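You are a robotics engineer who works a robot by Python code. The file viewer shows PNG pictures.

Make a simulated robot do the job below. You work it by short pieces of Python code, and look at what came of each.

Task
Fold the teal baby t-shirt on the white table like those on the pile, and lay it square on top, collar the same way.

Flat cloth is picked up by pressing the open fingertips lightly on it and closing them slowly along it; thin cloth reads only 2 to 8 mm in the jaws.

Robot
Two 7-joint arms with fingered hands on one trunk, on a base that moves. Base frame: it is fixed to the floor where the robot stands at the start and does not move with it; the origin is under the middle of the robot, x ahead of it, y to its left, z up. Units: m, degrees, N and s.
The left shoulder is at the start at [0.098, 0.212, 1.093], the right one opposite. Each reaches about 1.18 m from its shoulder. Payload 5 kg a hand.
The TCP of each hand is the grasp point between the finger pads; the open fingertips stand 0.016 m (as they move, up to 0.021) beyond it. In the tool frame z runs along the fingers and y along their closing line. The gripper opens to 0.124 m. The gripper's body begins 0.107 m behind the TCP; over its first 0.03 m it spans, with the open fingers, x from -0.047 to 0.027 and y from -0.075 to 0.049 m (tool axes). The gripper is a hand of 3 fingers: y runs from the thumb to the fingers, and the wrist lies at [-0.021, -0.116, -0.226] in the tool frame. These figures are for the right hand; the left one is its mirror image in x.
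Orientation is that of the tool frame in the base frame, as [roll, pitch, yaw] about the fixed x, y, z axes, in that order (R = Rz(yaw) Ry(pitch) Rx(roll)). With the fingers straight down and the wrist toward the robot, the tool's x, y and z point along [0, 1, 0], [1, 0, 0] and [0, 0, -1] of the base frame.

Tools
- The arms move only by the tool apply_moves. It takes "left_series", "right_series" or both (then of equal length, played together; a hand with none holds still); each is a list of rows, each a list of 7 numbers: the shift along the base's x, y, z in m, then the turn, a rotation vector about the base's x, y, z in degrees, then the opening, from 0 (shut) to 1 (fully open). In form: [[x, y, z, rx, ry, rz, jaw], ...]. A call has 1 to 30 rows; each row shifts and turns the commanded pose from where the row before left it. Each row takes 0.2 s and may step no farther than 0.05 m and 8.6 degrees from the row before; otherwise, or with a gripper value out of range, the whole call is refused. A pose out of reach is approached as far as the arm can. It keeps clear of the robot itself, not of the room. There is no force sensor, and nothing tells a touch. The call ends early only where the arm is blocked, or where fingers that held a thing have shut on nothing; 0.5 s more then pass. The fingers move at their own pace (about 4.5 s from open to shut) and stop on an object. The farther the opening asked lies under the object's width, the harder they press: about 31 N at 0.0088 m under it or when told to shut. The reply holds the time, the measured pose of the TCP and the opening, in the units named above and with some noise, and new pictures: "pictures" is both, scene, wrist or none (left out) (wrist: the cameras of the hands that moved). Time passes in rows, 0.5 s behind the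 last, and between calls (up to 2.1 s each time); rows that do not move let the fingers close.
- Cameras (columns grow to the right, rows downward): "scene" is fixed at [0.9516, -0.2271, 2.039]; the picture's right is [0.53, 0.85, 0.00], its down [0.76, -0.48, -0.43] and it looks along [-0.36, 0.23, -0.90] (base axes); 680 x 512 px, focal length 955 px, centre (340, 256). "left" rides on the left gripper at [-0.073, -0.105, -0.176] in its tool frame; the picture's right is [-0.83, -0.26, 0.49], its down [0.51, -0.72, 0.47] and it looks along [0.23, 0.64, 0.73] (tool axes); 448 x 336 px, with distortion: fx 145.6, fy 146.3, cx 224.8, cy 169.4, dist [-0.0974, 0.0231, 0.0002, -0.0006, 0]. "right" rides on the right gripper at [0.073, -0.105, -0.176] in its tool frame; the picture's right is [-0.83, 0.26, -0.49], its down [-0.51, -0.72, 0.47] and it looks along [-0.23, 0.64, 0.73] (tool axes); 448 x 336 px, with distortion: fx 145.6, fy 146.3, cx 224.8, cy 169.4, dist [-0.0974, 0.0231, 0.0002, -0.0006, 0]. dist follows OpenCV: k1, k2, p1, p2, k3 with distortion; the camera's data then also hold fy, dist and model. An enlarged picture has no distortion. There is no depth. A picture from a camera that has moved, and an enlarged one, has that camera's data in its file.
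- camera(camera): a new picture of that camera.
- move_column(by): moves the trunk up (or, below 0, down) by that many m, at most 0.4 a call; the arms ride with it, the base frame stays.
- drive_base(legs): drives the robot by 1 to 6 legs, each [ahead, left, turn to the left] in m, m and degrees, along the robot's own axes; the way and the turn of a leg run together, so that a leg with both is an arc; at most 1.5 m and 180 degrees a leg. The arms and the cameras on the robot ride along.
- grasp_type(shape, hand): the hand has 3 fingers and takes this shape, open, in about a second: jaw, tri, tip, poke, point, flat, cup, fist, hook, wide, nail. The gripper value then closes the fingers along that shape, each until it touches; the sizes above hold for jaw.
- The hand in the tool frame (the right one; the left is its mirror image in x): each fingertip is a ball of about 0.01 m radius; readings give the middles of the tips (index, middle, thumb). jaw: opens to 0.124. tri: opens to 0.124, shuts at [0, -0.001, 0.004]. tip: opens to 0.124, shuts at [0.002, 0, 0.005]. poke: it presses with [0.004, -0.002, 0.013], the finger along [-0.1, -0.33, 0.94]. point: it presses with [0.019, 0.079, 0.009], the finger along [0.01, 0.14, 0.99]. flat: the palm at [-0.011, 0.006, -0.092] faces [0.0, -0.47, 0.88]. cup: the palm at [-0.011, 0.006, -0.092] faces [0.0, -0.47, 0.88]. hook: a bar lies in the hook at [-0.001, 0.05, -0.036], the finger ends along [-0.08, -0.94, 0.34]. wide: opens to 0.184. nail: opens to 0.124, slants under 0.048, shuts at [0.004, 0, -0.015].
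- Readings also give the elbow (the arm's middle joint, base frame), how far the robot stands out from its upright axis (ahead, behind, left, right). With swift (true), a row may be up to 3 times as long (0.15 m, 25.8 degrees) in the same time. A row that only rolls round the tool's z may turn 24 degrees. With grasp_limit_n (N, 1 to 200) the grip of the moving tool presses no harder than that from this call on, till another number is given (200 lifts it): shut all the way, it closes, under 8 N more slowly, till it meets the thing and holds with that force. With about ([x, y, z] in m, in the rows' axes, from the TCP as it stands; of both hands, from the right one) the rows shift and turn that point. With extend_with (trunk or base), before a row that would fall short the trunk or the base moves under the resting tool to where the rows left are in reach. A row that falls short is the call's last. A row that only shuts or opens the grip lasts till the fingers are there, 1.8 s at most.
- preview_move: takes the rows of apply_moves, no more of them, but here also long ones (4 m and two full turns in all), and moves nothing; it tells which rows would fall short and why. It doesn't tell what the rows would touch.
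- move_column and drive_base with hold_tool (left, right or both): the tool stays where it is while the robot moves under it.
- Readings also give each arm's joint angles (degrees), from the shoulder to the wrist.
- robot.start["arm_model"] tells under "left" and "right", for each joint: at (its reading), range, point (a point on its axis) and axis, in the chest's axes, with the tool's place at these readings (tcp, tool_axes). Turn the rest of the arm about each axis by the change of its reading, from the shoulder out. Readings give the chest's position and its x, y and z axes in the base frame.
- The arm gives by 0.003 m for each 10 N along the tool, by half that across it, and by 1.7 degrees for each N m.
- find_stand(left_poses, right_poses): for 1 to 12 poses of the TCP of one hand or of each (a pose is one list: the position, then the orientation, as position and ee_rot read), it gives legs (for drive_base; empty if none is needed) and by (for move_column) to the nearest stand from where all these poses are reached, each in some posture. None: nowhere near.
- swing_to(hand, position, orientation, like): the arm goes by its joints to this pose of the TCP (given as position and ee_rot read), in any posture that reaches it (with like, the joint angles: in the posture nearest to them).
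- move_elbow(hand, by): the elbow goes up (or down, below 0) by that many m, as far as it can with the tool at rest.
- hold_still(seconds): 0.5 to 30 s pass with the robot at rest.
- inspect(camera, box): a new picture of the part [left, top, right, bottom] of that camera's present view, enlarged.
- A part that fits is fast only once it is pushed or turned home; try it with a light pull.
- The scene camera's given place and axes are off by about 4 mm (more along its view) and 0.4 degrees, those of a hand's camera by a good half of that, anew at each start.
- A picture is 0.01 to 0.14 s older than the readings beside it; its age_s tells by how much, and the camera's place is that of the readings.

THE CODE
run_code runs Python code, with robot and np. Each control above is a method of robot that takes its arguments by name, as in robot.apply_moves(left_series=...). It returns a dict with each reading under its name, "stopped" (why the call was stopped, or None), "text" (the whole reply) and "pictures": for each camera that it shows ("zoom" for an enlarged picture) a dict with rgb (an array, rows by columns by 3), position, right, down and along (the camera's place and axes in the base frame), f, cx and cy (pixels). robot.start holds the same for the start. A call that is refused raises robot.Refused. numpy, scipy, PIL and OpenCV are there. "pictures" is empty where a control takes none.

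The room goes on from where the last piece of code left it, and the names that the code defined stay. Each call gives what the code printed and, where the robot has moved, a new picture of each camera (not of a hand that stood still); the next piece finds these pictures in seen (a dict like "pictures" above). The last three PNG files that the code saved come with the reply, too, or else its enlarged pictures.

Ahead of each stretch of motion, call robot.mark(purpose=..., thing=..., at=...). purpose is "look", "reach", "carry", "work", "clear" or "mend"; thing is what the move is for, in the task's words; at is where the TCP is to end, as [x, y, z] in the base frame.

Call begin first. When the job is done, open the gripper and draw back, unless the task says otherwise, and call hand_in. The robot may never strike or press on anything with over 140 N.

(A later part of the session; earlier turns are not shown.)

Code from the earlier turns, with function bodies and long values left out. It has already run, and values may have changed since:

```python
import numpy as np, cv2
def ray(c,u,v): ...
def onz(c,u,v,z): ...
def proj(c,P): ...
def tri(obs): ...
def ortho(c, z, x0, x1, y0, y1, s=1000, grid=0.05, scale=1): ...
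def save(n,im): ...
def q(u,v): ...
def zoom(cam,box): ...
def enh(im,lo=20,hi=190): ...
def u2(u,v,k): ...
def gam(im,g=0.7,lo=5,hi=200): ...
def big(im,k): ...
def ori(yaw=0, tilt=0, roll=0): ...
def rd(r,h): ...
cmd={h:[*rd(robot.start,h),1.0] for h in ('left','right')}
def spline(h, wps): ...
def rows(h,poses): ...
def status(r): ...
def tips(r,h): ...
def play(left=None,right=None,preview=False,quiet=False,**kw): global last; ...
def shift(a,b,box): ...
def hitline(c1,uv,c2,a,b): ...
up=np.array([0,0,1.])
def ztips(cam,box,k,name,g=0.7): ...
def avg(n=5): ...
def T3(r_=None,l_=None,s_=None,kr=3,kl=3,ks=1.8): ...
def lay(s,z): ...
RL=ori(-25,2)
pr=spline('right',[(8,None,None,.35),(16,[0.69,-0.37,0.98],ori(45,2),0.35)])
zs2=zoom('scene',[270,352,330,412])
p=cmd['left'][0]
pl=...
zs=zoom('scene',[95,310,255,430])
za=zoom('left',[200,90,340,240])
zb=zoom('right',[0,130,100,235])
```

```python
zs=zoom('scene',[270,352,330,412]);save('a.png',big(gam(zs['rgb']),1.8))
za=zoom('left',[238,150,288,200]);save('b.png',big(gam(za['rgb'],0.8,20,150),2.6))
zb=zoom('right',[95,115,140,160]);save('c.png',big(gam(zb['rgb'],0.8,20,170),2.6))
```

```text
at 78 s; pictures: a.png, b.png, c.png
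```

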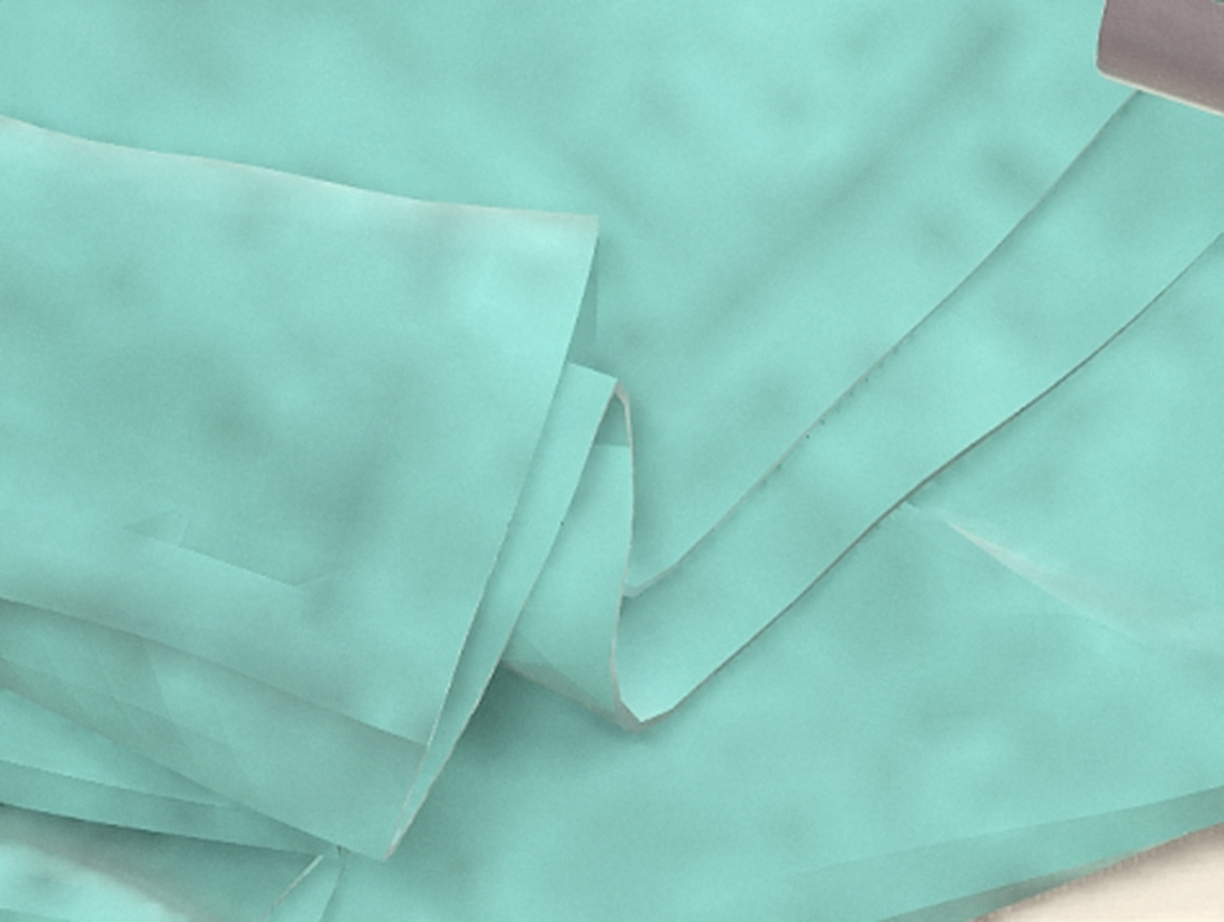

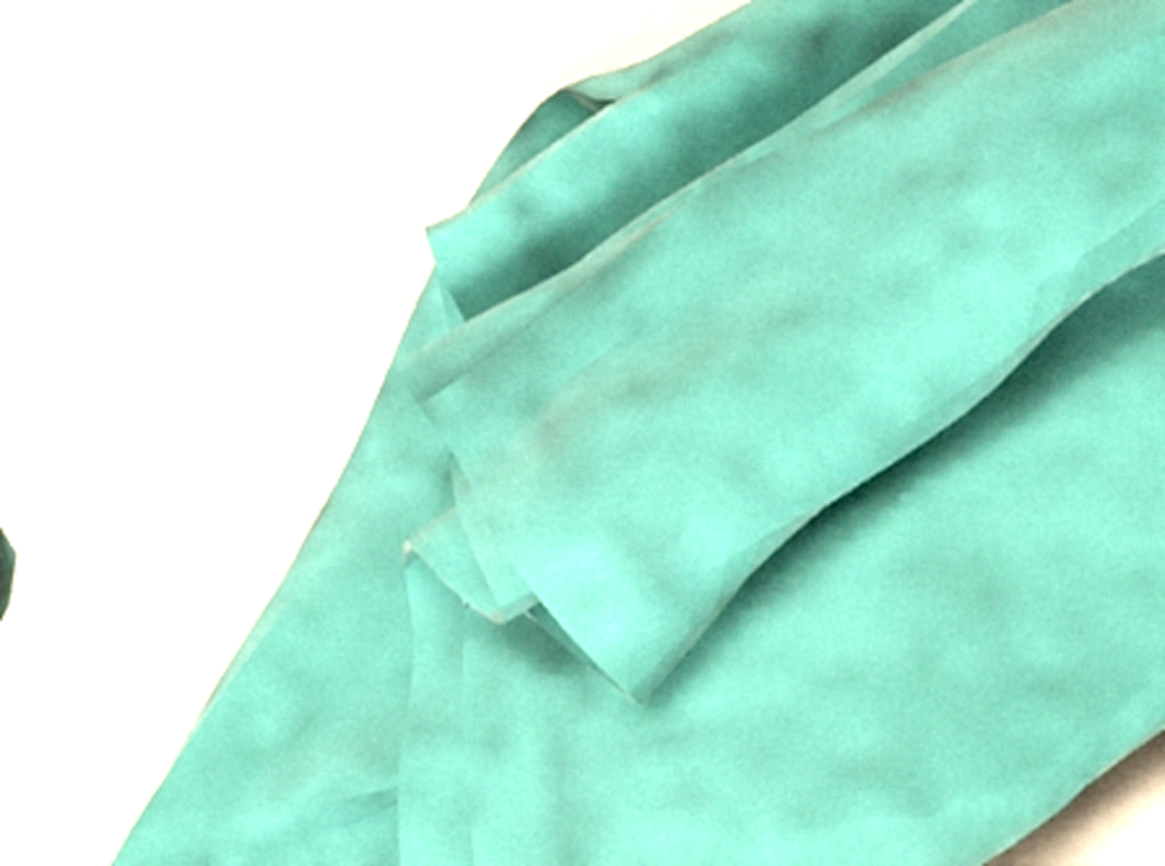

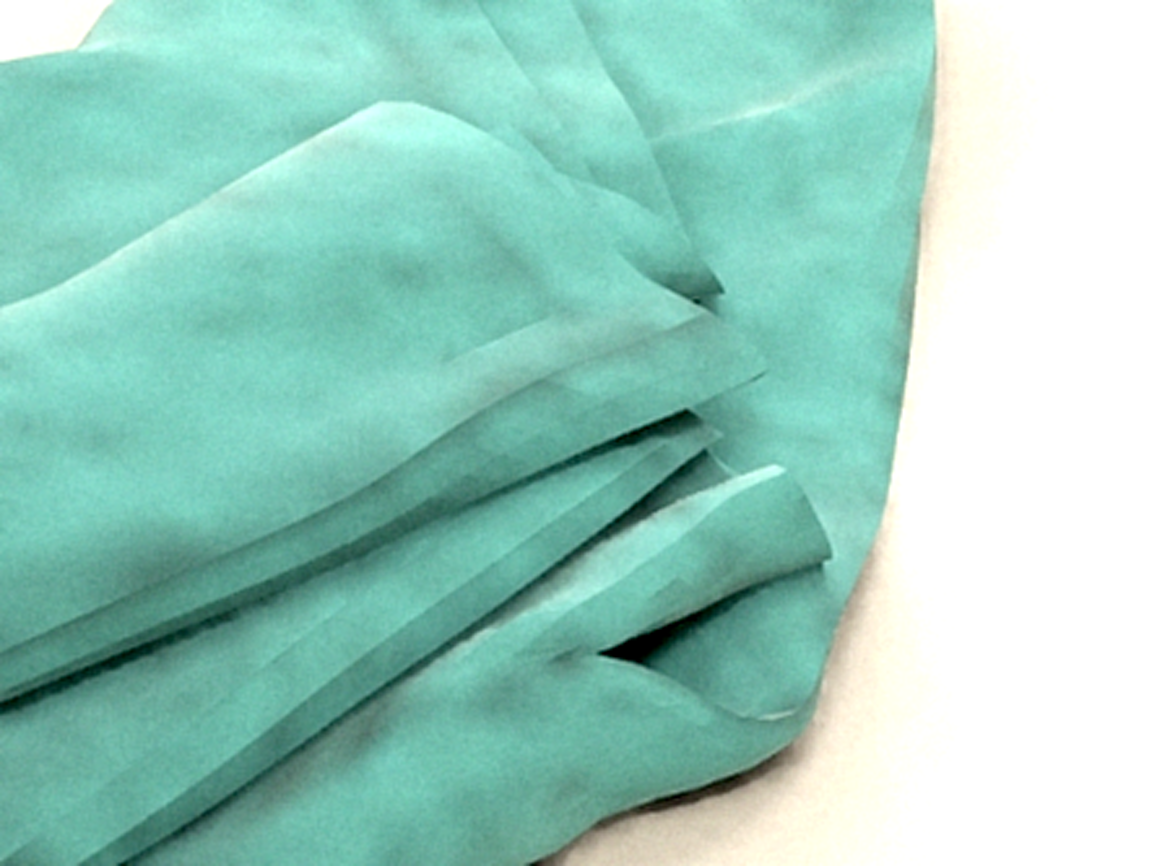

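```python
def T3(r_=None,l_=None,s_=None,kr=2.6,kl=2.6,ks=1.8):
    o=[]
    if r_: o.append((zb,*u2(*r_,kr)))
    if l_: o.append((za,*u2(*l_,kl)))
    if s_: o.append((zs,*u2(*s_,ks)))
    return tri(o)
print('CL',T3((767,373),(408,365),(388,858)),T3((767,373),None,(388,858)))
print('crease',T3((712,316),(420,400),(427,745)))
print('top z fold',T3((395,102),(645,703),(598,216)))
print('low z fold',T3((722,292),(405,548),(643,725)))
print('cuff pleat',T3((720,435),None,(325,855)))
print('cuff end',T3((780,466),(428,230)))
for uv in [(690,405),(560,450),(430,505)]: print('seam',hitline(zb,u2(*uv,2.6),zs,u2(388,858,1.8),u2(0,660,1.8)))
zs3=zoom('scene',[200,300,400,450]);save('a.png',ortho(zs3,0.80,0.48,0.68,-0.18,0.05,4500,grid=0.01))
```

```text
CL (array([ 0.6045, -0.093 ,  0.807 ]), [0.0013, 0.0005, 0.0009]) (array([ 0.6048, -0.0935,  0.808 ]), [0.001, 0.001])
crease (array([ 0.5992, -0.0855,  0.8106]), [0.0014, 0.0003, 0.0014])
top z fold (array([ 0.5653, -0.0457,  0.8058]), [0.005, 0.0032, 0.0026])
low z fold (array([ 0.6032, -0.068 ,  0.797 ]), [0.0012, 0.0005, 0.0014])
cuff pleat (array([ 0.5988, -0.0968,  0.7984]), [0.0008, 0.0008])
cuff end (array([ 0.604 , -0.1134,  0.8106]), [0.0002, 0.0002])
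seam [ 0.5963 -0.0961  0.8031]
seam [ 0.5805 -0.1058  0.8048]
seam [ 0.5657 -0.114   0.8034]
at 78 s; pictures: a.png
```

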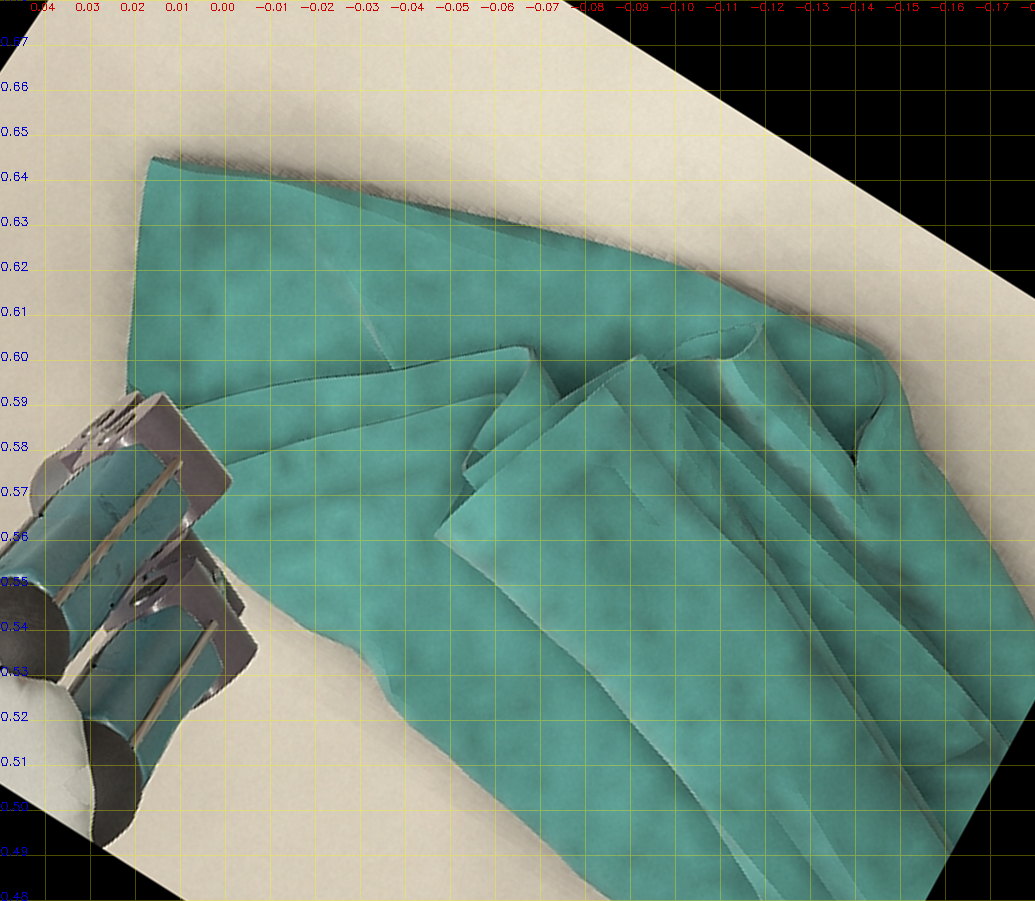

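```python
zs=zoom('scene',[130,345,220,412]);save('a.png',big(gam(zs['rgb']),1.8))
zb=zoom('right',[25,150,85,205]);save('b.png',big(gam(zb['rgb'],0.8,20,170),2.6))
zs3=zoom('scene',[90,300,280,440]);save('c.png',ortho(zs3,0.80,0.39,0.59,-0.31,-0.09,4500,grid=0.01))
```

```text
at 78 s; pictures: a.png, b.png, c.png
```

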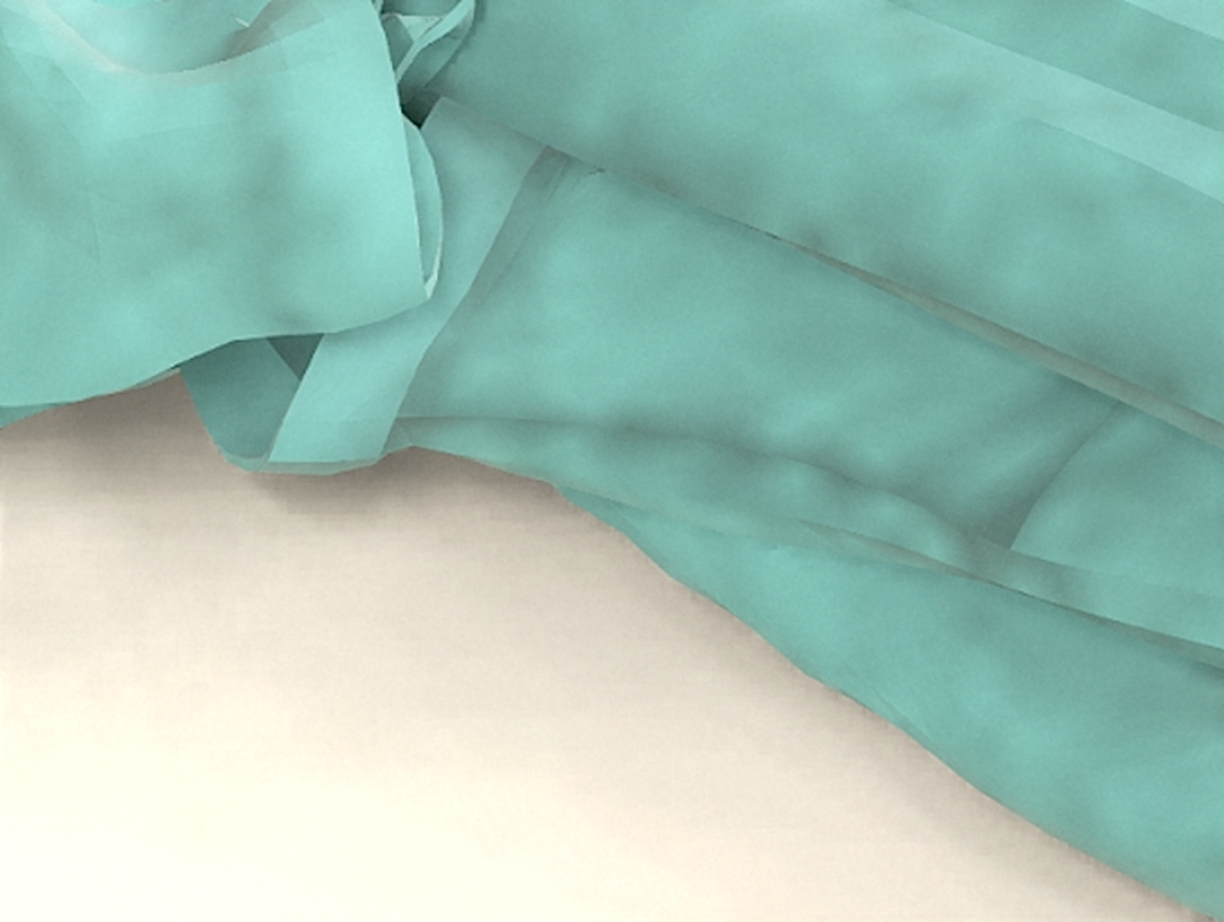

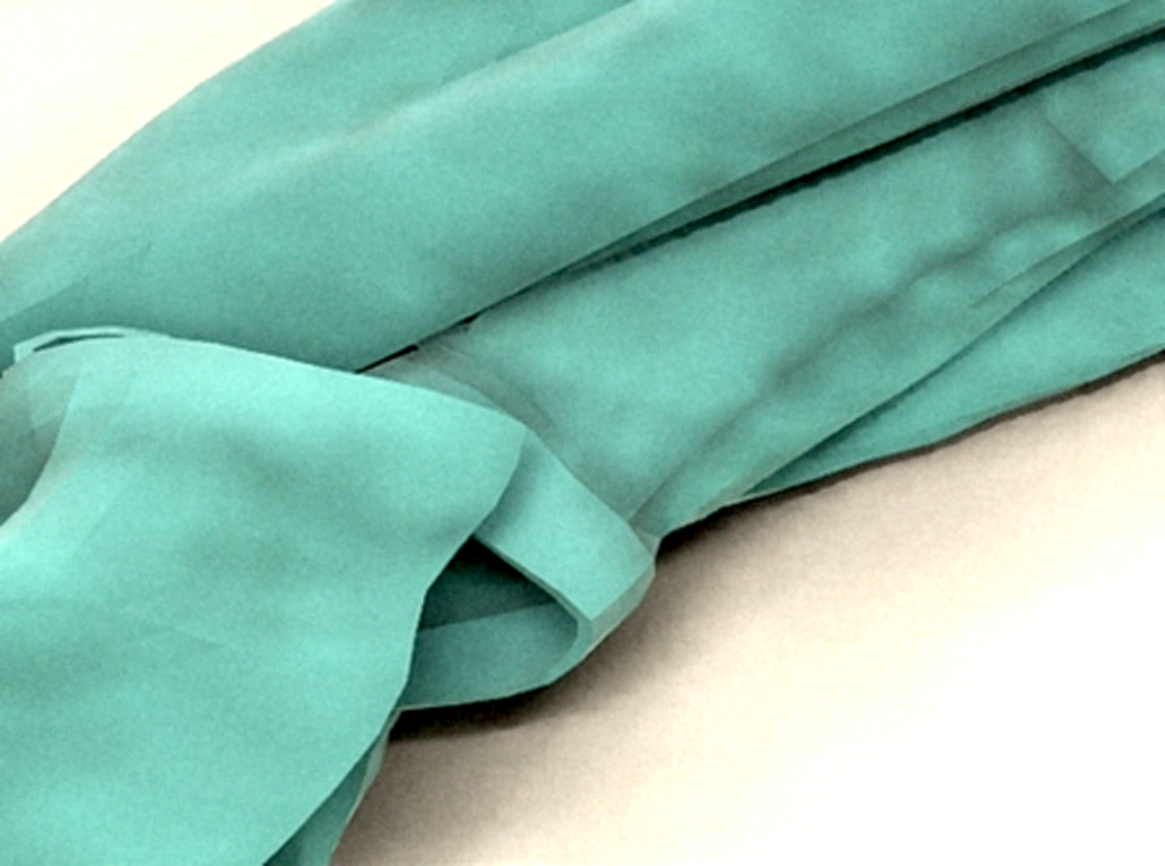

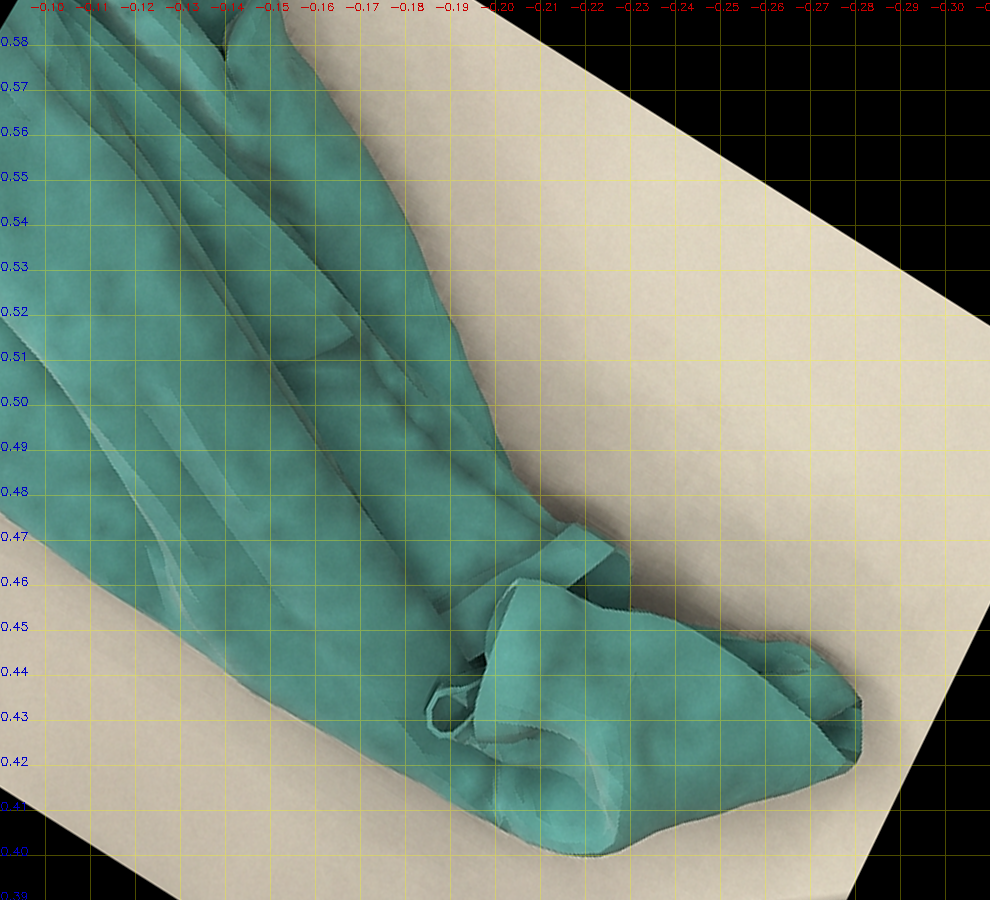

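```python
print('band tip',T3((593,617),None,(270,462)))
print('band root',T3((657,543),None,(392,440)))
print('seam/band',T3((645,520),None,(398,417)))
print('shoulder pt',T3((1115,183),None,(1012,548)))
print('ridge/fold cross',T3((745,497),None,(553,485)))
print('L cuff corner',T3((528,425),None,(428,298)))
print('flap edge',T3((470,322),None,(600,171)))
print('low band',T3((550,685),None,(228,460)))
za=zoom('left',[225,190,285,235]);save('b.png',ortho(za,0.786,0.54,0.68,-0.06,0.06,5000,grid=0.01))
```

```text
band tip (array([ 0.4722, -0.2264,  0.809 ]), [0.0003, 0.0003])
band root (array([ 0.4755, -0.2152,  0.8045]), [0.0009, 0.0009])
seam/band (array([ 0.4753, -0.2137,  0.808 ]), [0.0011, 0.0011])
shoulder pt (array([ 0.5181, -0.1686,  0.8049]), [0.0007, 0.0007])
ridge/fold cross (array([ 0.4809, -0.2032,  0.7895]), [0.0008, 0.0008])
L cuff corner (array([ 0.4698, -0.2055,  0.8191]), [0.0007, 0.0007])
flap edge (array([ 0.4629, -0.1845,  0.8086]), [0.0005, 0.0005])
low band (array([ 0.4665, -0.2298,  0.8001]), [0.0004, 0.0004])
at 78 s; pictures: b.png
```

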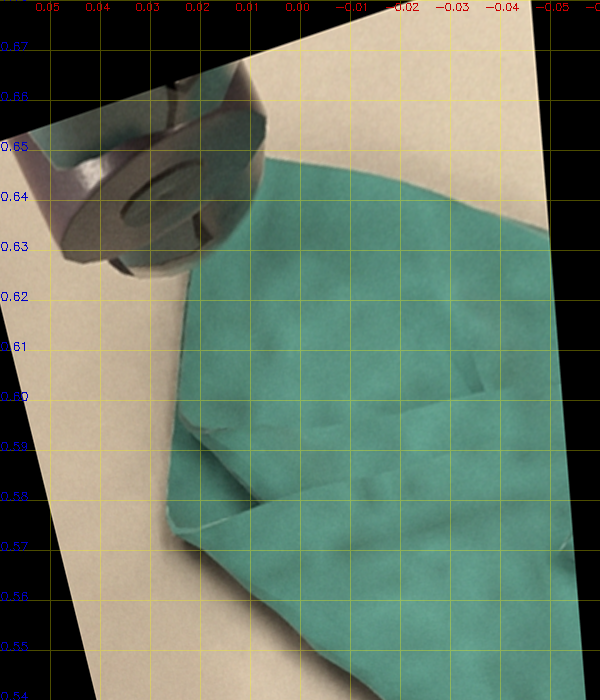

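```python
RL=ori(-65,2);gL=np.array([0.619,-0.009,0.798])
RR=ori(132,20);n=np.array([-0.68,0.73,0]);E0=np.array([0.496,-0.196,0.7985])
gR=E0+0.004*n-RR.apply([0,-0.010,0.004])       # shut
gR0=gR-0.005*n+[0,0,0.001]                      # open 0.026
print(gR,[ (gR0+RR.apply(t)).round(4) for t in ([0.008,0.023,0.005],[-0.016,0.023,0.005],[0,-0.023,0.003])])
pr=spline('right',[(9,[0.57,-0.26,0.91],ori(95,10),0.25),(7,gR0-RR.apply([0,0,0.045]),RR,0.22)])
pl=spline('left',[(8,None,None,.3),(8,gL+0.04*up,RL,0.26)])
pv=play(left=pl+spline('left',[(1,gL,RL,.26)]),right=pr+spline('right',[(1,gR,RR,.22)]),preview=True)
if 'every row' in pv['text']:
    robot.mark(purpose='reach',thing='shoulder and hem corner of the teal baby t-shirt',at=gR.tolist())
    r=play(left=pl,right=pr)
    zb=ztips('right',[150,140,280,260],2.4,'a.png');za=ztips('left',[190,150,310,260],2.4,'b.png')
```

```text
[ 0.48790765 -0.1871134   0.80567897] [array([ 0.4698, -0.1788,  0.8098]), array([ 0.4876, -0.1627,  0.8098]), array([ 0.5051, -0.2061,  0.796 ])]
left rows 17 max step 0.040 1.8
right rows 17 max step 0.048 6.7
every row is in reach
left fingertips at the last pose, as now bent (base frame): [[0.623, -0.038, 0.794], [0.645, -0.027, 0.794], [0.607, 0.018, 0.794]]
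right fingertips at the last pose, as now bent (base frame): [[0.46, -0.17, 0.812], [0.479, -0.153, 0.811], [0.507, -0.208, 0.791]]
t 81.7 stopped None
left [ 0.619  -0.0091  0.8376] err mm [ 0.  -0.1 -0.4] deg 0.1 grip 0.0334 elbow [0.471, 0.415, 1.3621] q [112.5, 28.0, -135.8, 104.0, 48.1, -10.9, 44.5]
right [ 0.5009 -0.2022  0.8496] err mm [-0.7  0.   0.6] deg 0.2 grip 0.0282 elbow [0.241, -0.517, 1.0279] q [45.0, 42.2, -38.4, 92.0, 106.5, -102.1, -95.3]
at 82 s; pictures: scene, right, left, a.png, b.png
```

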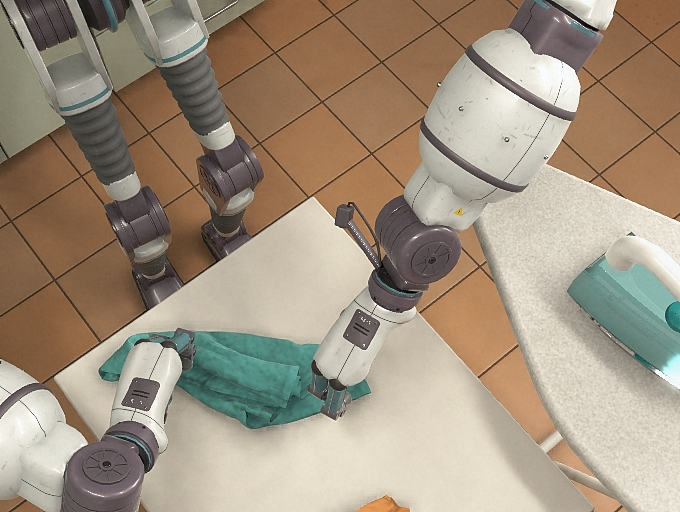

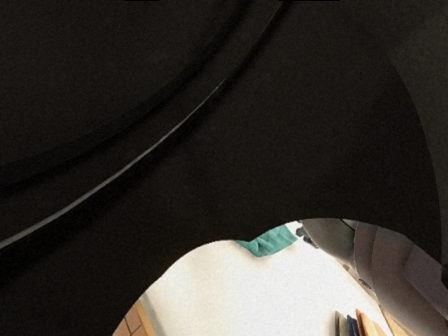

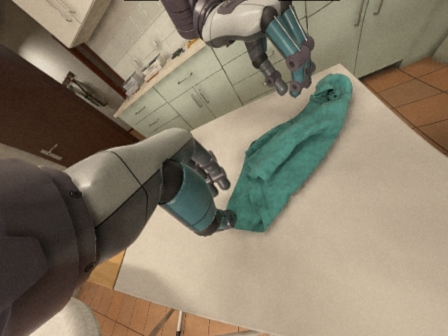

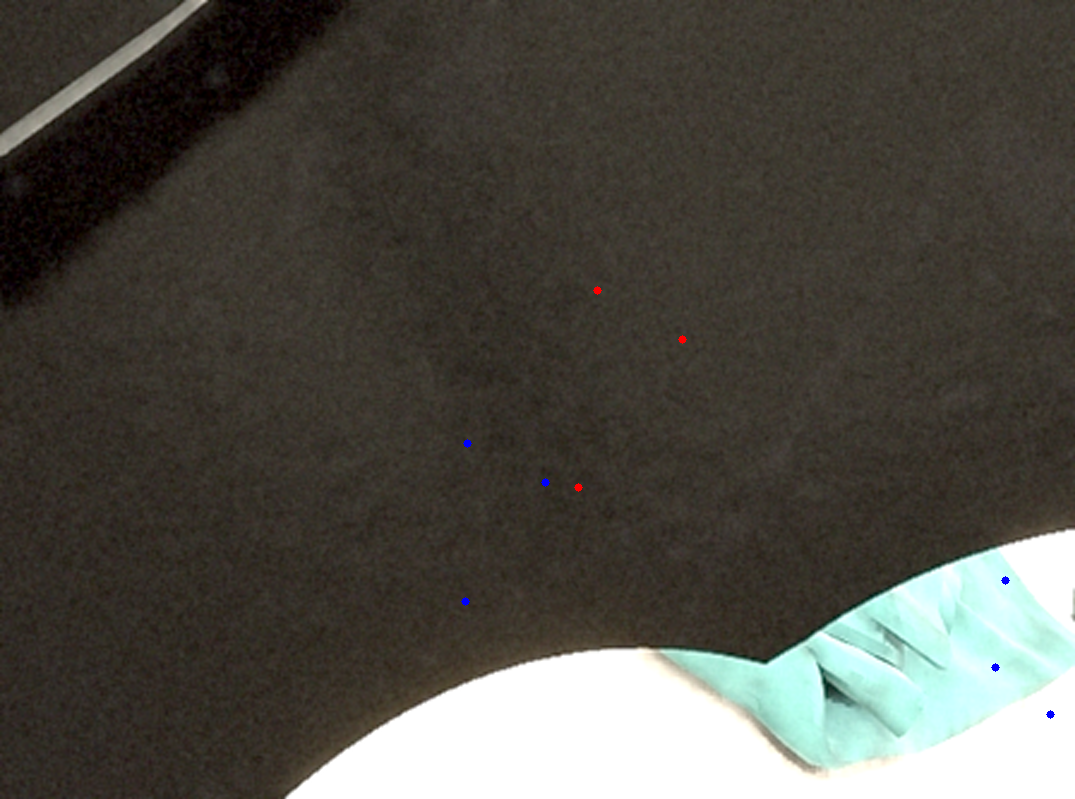

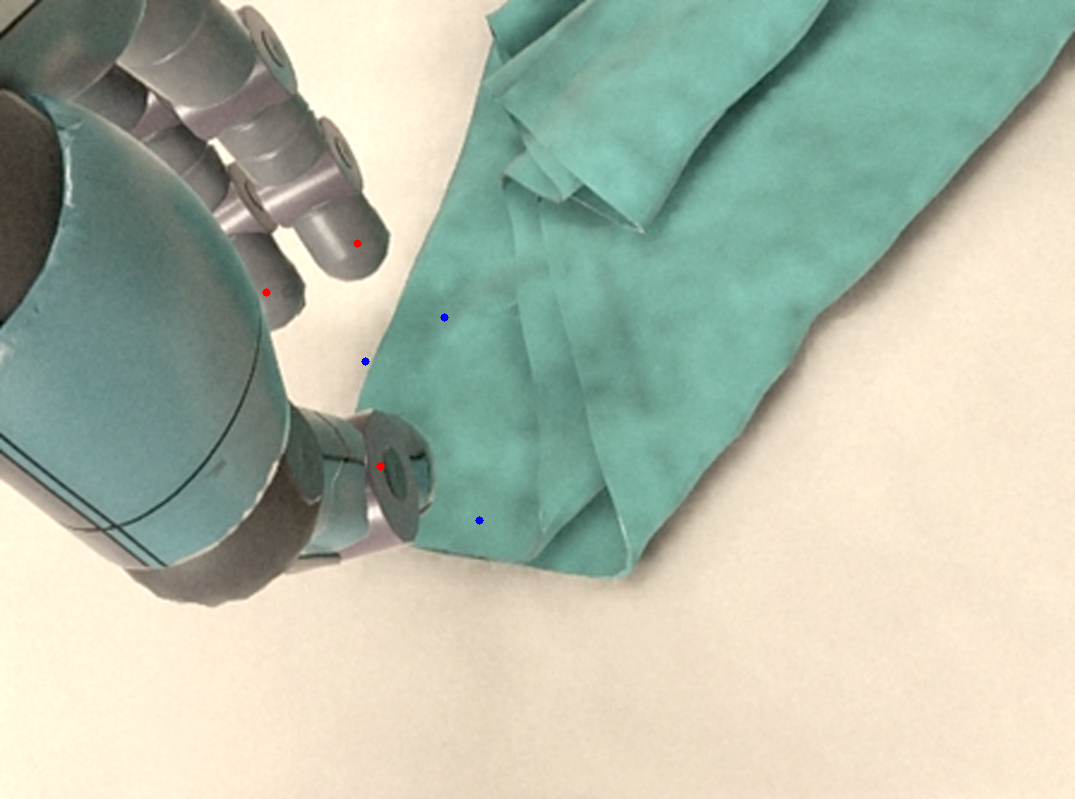

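```python
gL=np.array([0.616,-0.008,0.798])
robot.mark(purpose='reach',thing='shoulder and hem corner of the teal baby t-shirt',at=gR.tolist())
r=play(left=spline('left',[(6,gL,RL,.26)]),right=spline('right',[(6,gR0,RR,.22)]))
print(tips(r,'right'),tips(r,'left'))
za=ztips('left',[290,40,380,110],2.6,'b.png');zs=ztips('scene',[130,330,230,410],1.6,'a.png')
```

```text
t 83.3 stopped None
left [ 0.6162 -0.0074  0.7994] err mm [0.2 0.6 1.4] deg 0.1 grip 0.0332 elbow [0.47, 0.418, 1.321] q [107.1, 28.7, -133.5, 101.3, 45.1, -11.5, 43.7]
right [ 0.4909 -0.1903  0.8072] err mm [-0.4  0.5  0.5] deg 0.3 grip 0.0282 elbow [0.2329, -0.5051, 1.0121] q [42.8, 40.6, -39.6, 90.0, 103.7, -100.1, -98.0]
[[ 0.4677 -0.1786  0.8108]
 [ 0.4869 -0.1609  0.8106]
 [ 0.5054 -0.2058  0.7946]] [[ 0.619  -0.0337  0.7948]
 [ 0.6417 -0.0231  0.7959]
 [ 0.6056  0.017   0.7958]]
at 83 s; pictures: scene, right, left, b.png, a.png
```

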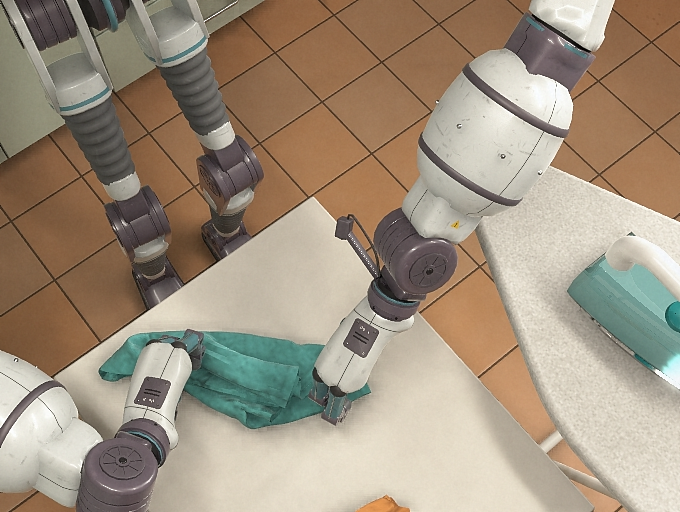

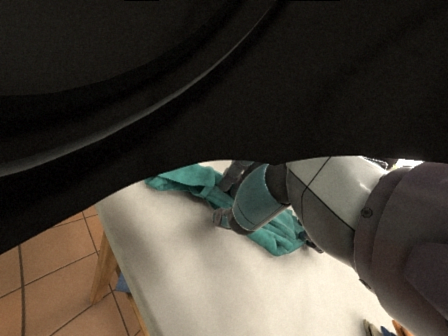

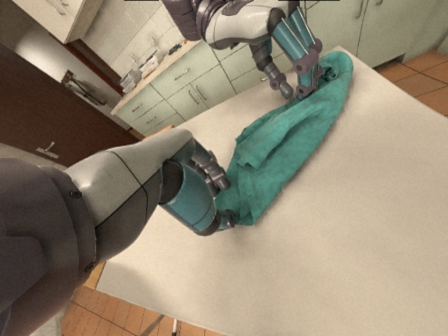

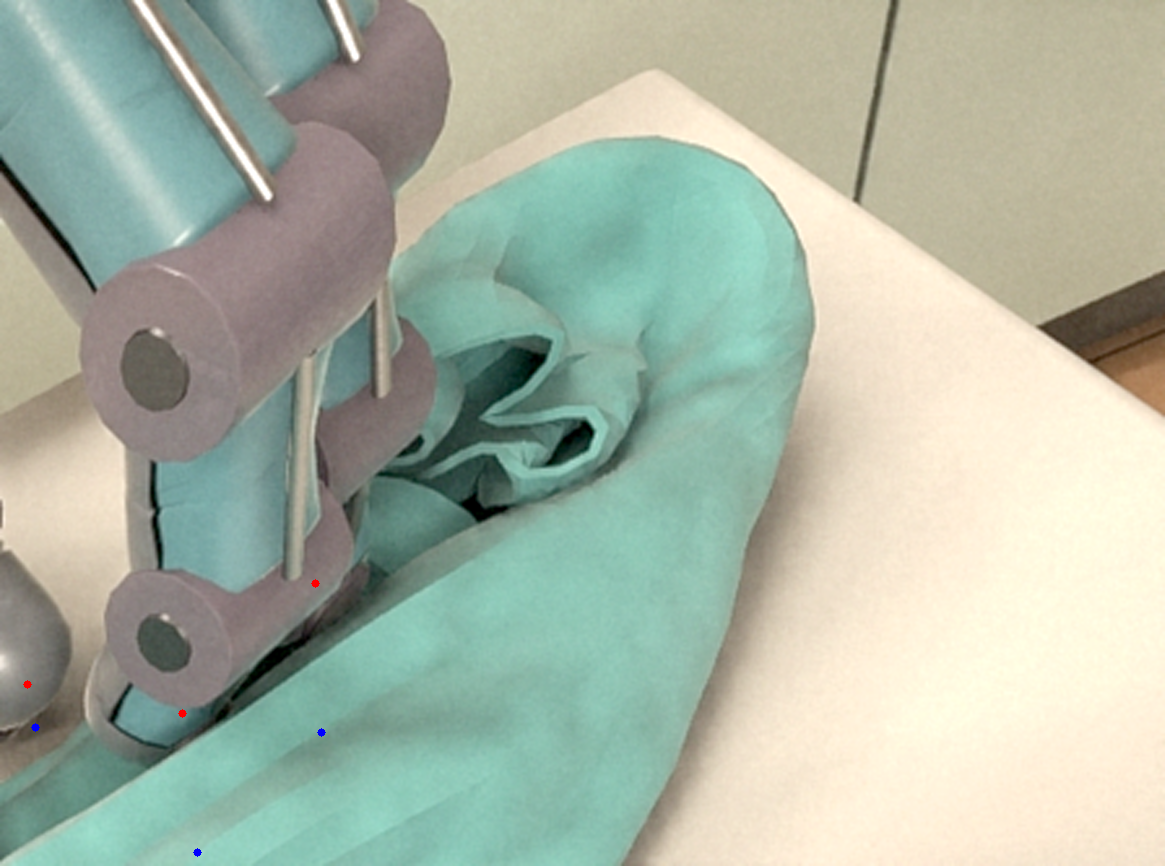

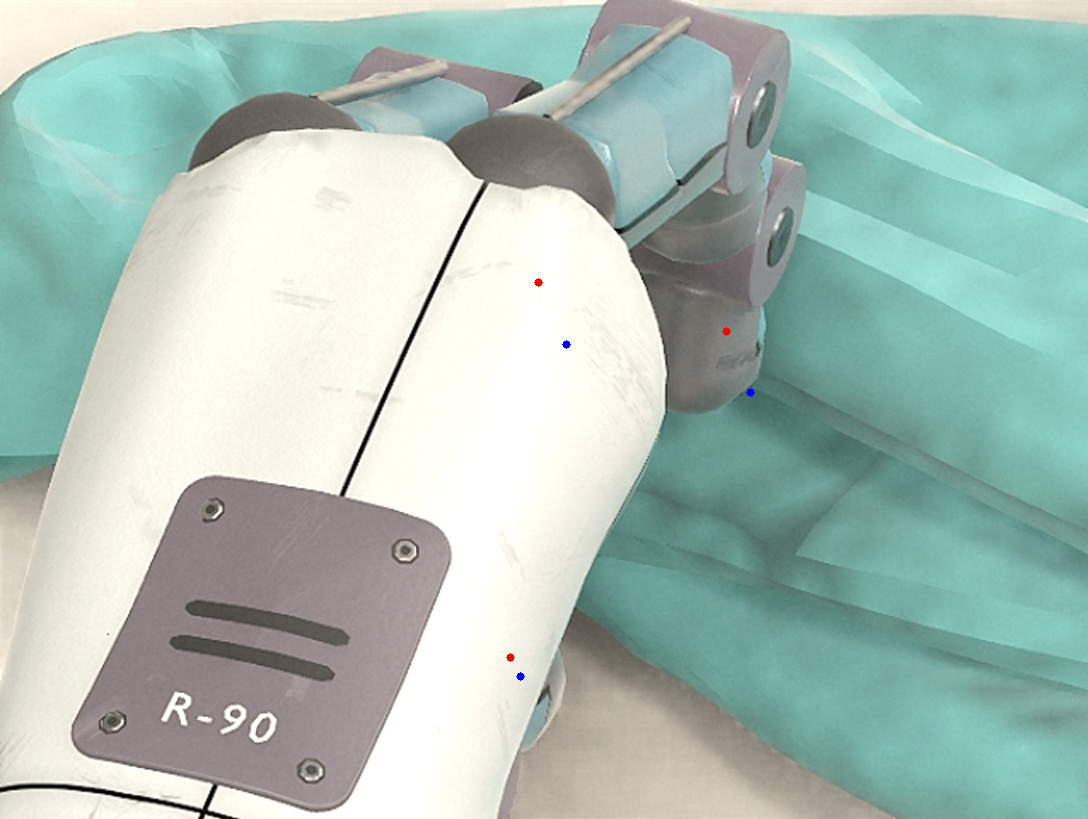

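```python
zb=ztips('right',[185,160,265,235],2.6,'a.png',0.6);za=ztips('left',[262,70,322,115],2.6,'b.png')
```

```text
at 83 s; pictures: a.png, b.png
```

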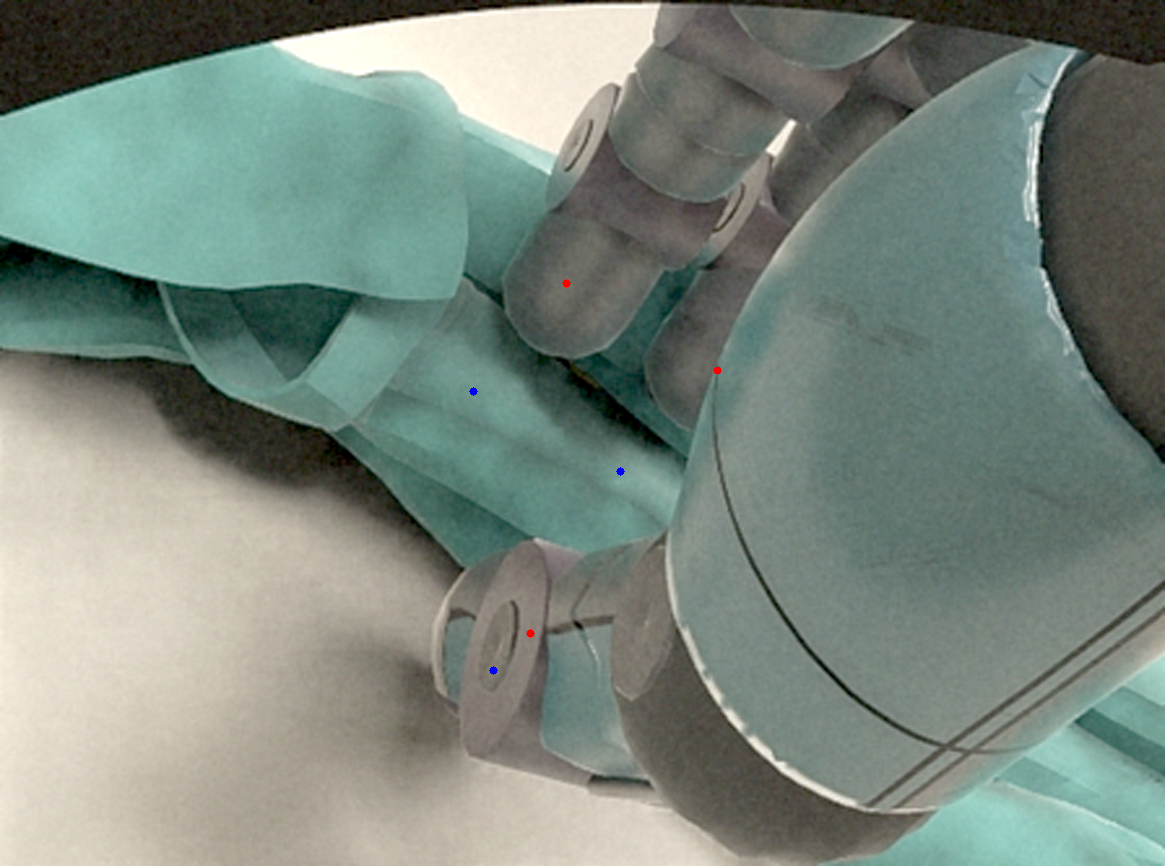

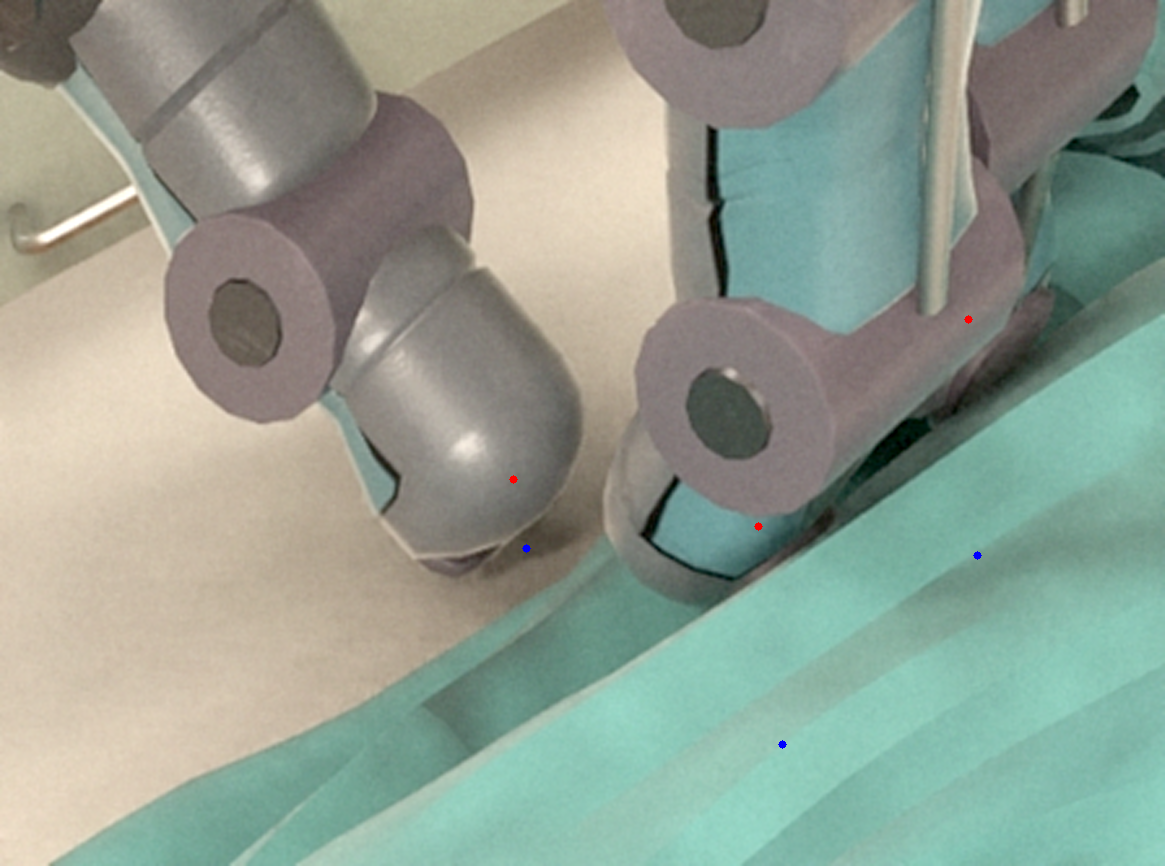

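```python
gR1=gR0+0.002*n+[0,0,-0.003]
r=play(left=spline('left',[(8,gL,RL,0),(3,gL,RL,0)]),right=spline('right',[(7,gR1,RR,0),(4,gR1,RR,0)]))
print(r['right_fingertips'],r['left_fingertips'])
robot.mark(purpose='work',thing='teal baby t-shirt: lift by one side',at=[0.52,-0.21,0.86])
r=play(left=spline('left',[(6,gL+[0,0,0.05],RL,0)]),right=spline('right',[(6,gR1+[0.025,-0.025,0.05],ori(112,8),0)]))
zb=zoom('right',[120,130,300,270]);save('a.png',big(gam(zb['rgb']),2.6));za=zoom('left',[200,40,380,250]);save('b.png',big(gam(za['rgb']),2.6))
```

```text
t 87.4 stopped None
left [ 0.6162 -0.0072  0.7986] err mm [0.2 0.8 0.6] deg 0.0 grip 0.0032 elbow [0.47, 0.419, 1.32] q [107.0, 28.7, -133.4, 101.3, 45.1, -11.5, 43.6]
right [ 0.489  -0.1889  0.8034] err mm [-0.9  0.4 -0.3] deg 0.3 grip 0.0 elbow [0.2311, -0.5049, 1.0111] q [42.5, 40.5, -39.7, 90.0, 103.4, -99.9, -98.2]
[[0.0131, -0.0016, 0.0015], [-0.0153, 0.0058, 0.002], [0.0001, 0.0084, -0.0035]] [[-0.0056, 0.0089, 0.0035], [0.0157, 0.0087, 0.0045], [0.0023, -0.0039, -0.0002]]
time_s: 89.2
left_position: [0.6154, -0.0075, 0.8454]
left_ee_rot: [178.1, 0.0, 25.0]
left_grip_width: 0.002
left_shape: jaw
left_fingertips: [[-0.0084, 0.0084, 0.0041], [0.0165, 0.0074, 0.0034], [0.001, -0.004, 0.001]]
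left_joint angles: [113.3, 28.3, -136.1, 104.9, 47.7, -11.0, 45.3]
left_elbow: [0.469, 0.417, 1.369]
right_position: [0.5126, -0.2124, 0.851]
right_ee_rot: [171.3, 0.0, -157.0]
right_grip_width: 0.0002
right_shape: jaw
right_fingertips: [[0.0107, 0.0008, 0.0039], [-0.017, 0.0061, 0.0039], [-0.0022, 0.0058, -0.0041]]
right_joint angles: [39.7, 47.5, -34.4, 102.1, 97.1, -87.0, -80.3]
right_elbow: [0.2009, -0.5511, 1.041]
left joints allow a turn about the tool's z of: [10.0, -160.0]
right joints allow a turn about the tool's z of: [170.0, -120.0]
trunk travel left (down, up): [-0.522, 0.041]
robot x, y, heading: [0.0001, 0.0016, 0.1]
stands out: [0.67, 0.26, 0.51, 0.65]
chest position: [0.0171, -0.0002, 1.3438]
chest axes: [[0.9622, 0.0001, -0.2723], [-0.0001, 1.0, 0.0001], [0.2723, -0.0001, 0.9622]]
stopped in row 6 (right hand): the held thing left the tool; the commanded pose is now the measured one
t 89.2 stopped stopped in row 6 (right hand): the held thing left the tool; the commanded pose is now the measured one
left [ 0.6154 -0.0075  0.8454] err mm [0. 0. 0.] deg 0.0 grip 0.002 elbow [0.469, 0.417, 1.369] q [113.3, 28.3, -136.1, 104.9, 47.7, -11.0, 45.3]
right [ 0.5126 -0.2124  0.851 ] err mm [0. 0. 0.] deg 0.0 grip 0.0002 elbow [0.2009, -0.5511, 1.041] q [39.7, 47.5, -34.4, 102.1, 97.1, -87.0, -80.3]
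at 90 s; pictures: scene, right, left, a.png, b.png
```

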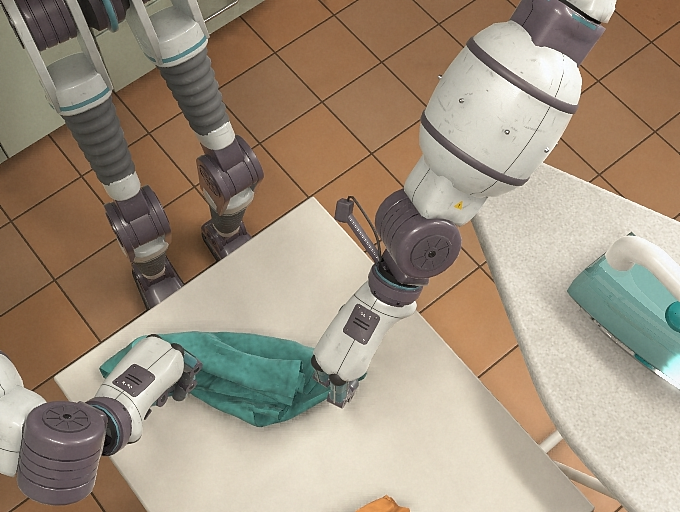

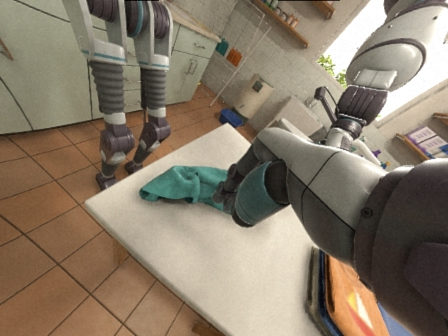

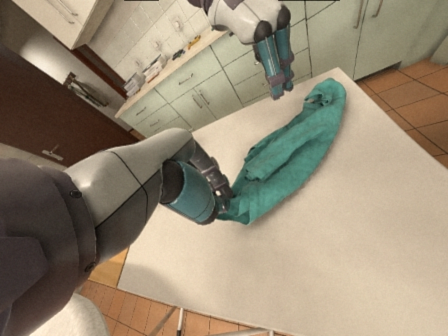

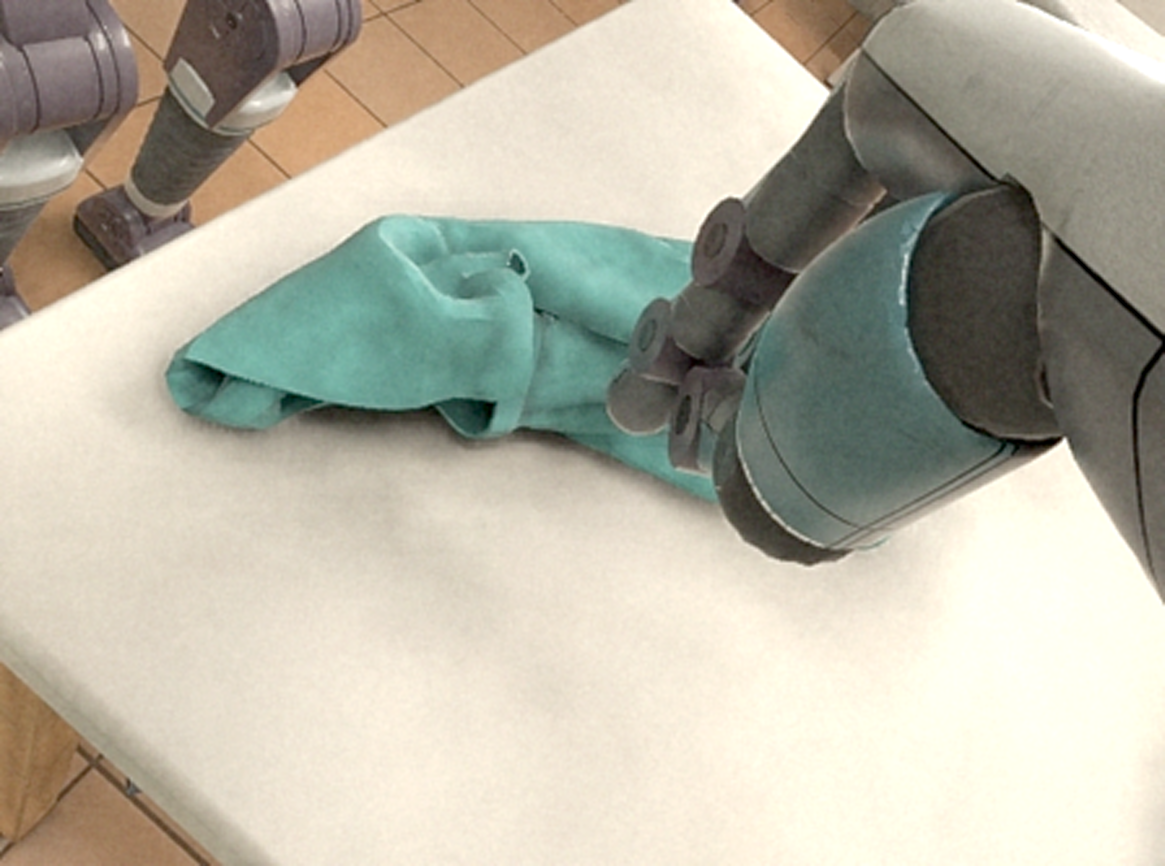

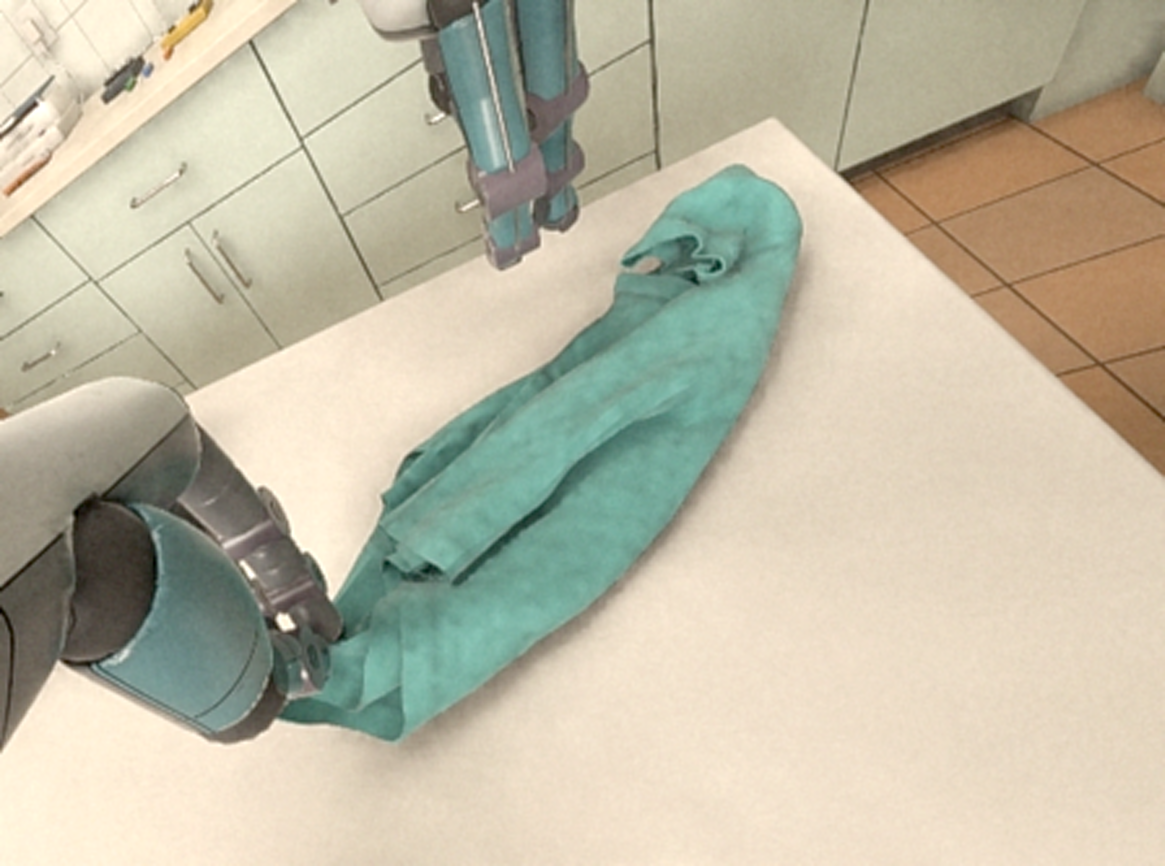

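```python
zs=zoom('scene',[290,350,380,420]);save('a.png',big(gam(zs['rgb']),1.8))
za=zoom('left',[205,165,275,235]);save('b.png',big(gam(za['rgb'],0.6),2.6))
zs3=zoom('scene',[170,310,380,450]);save('c.png',big(gam(zs3['rgb']),1.9))
```

```text
at 90 s; pictures: a.png, b.png, c.png
```

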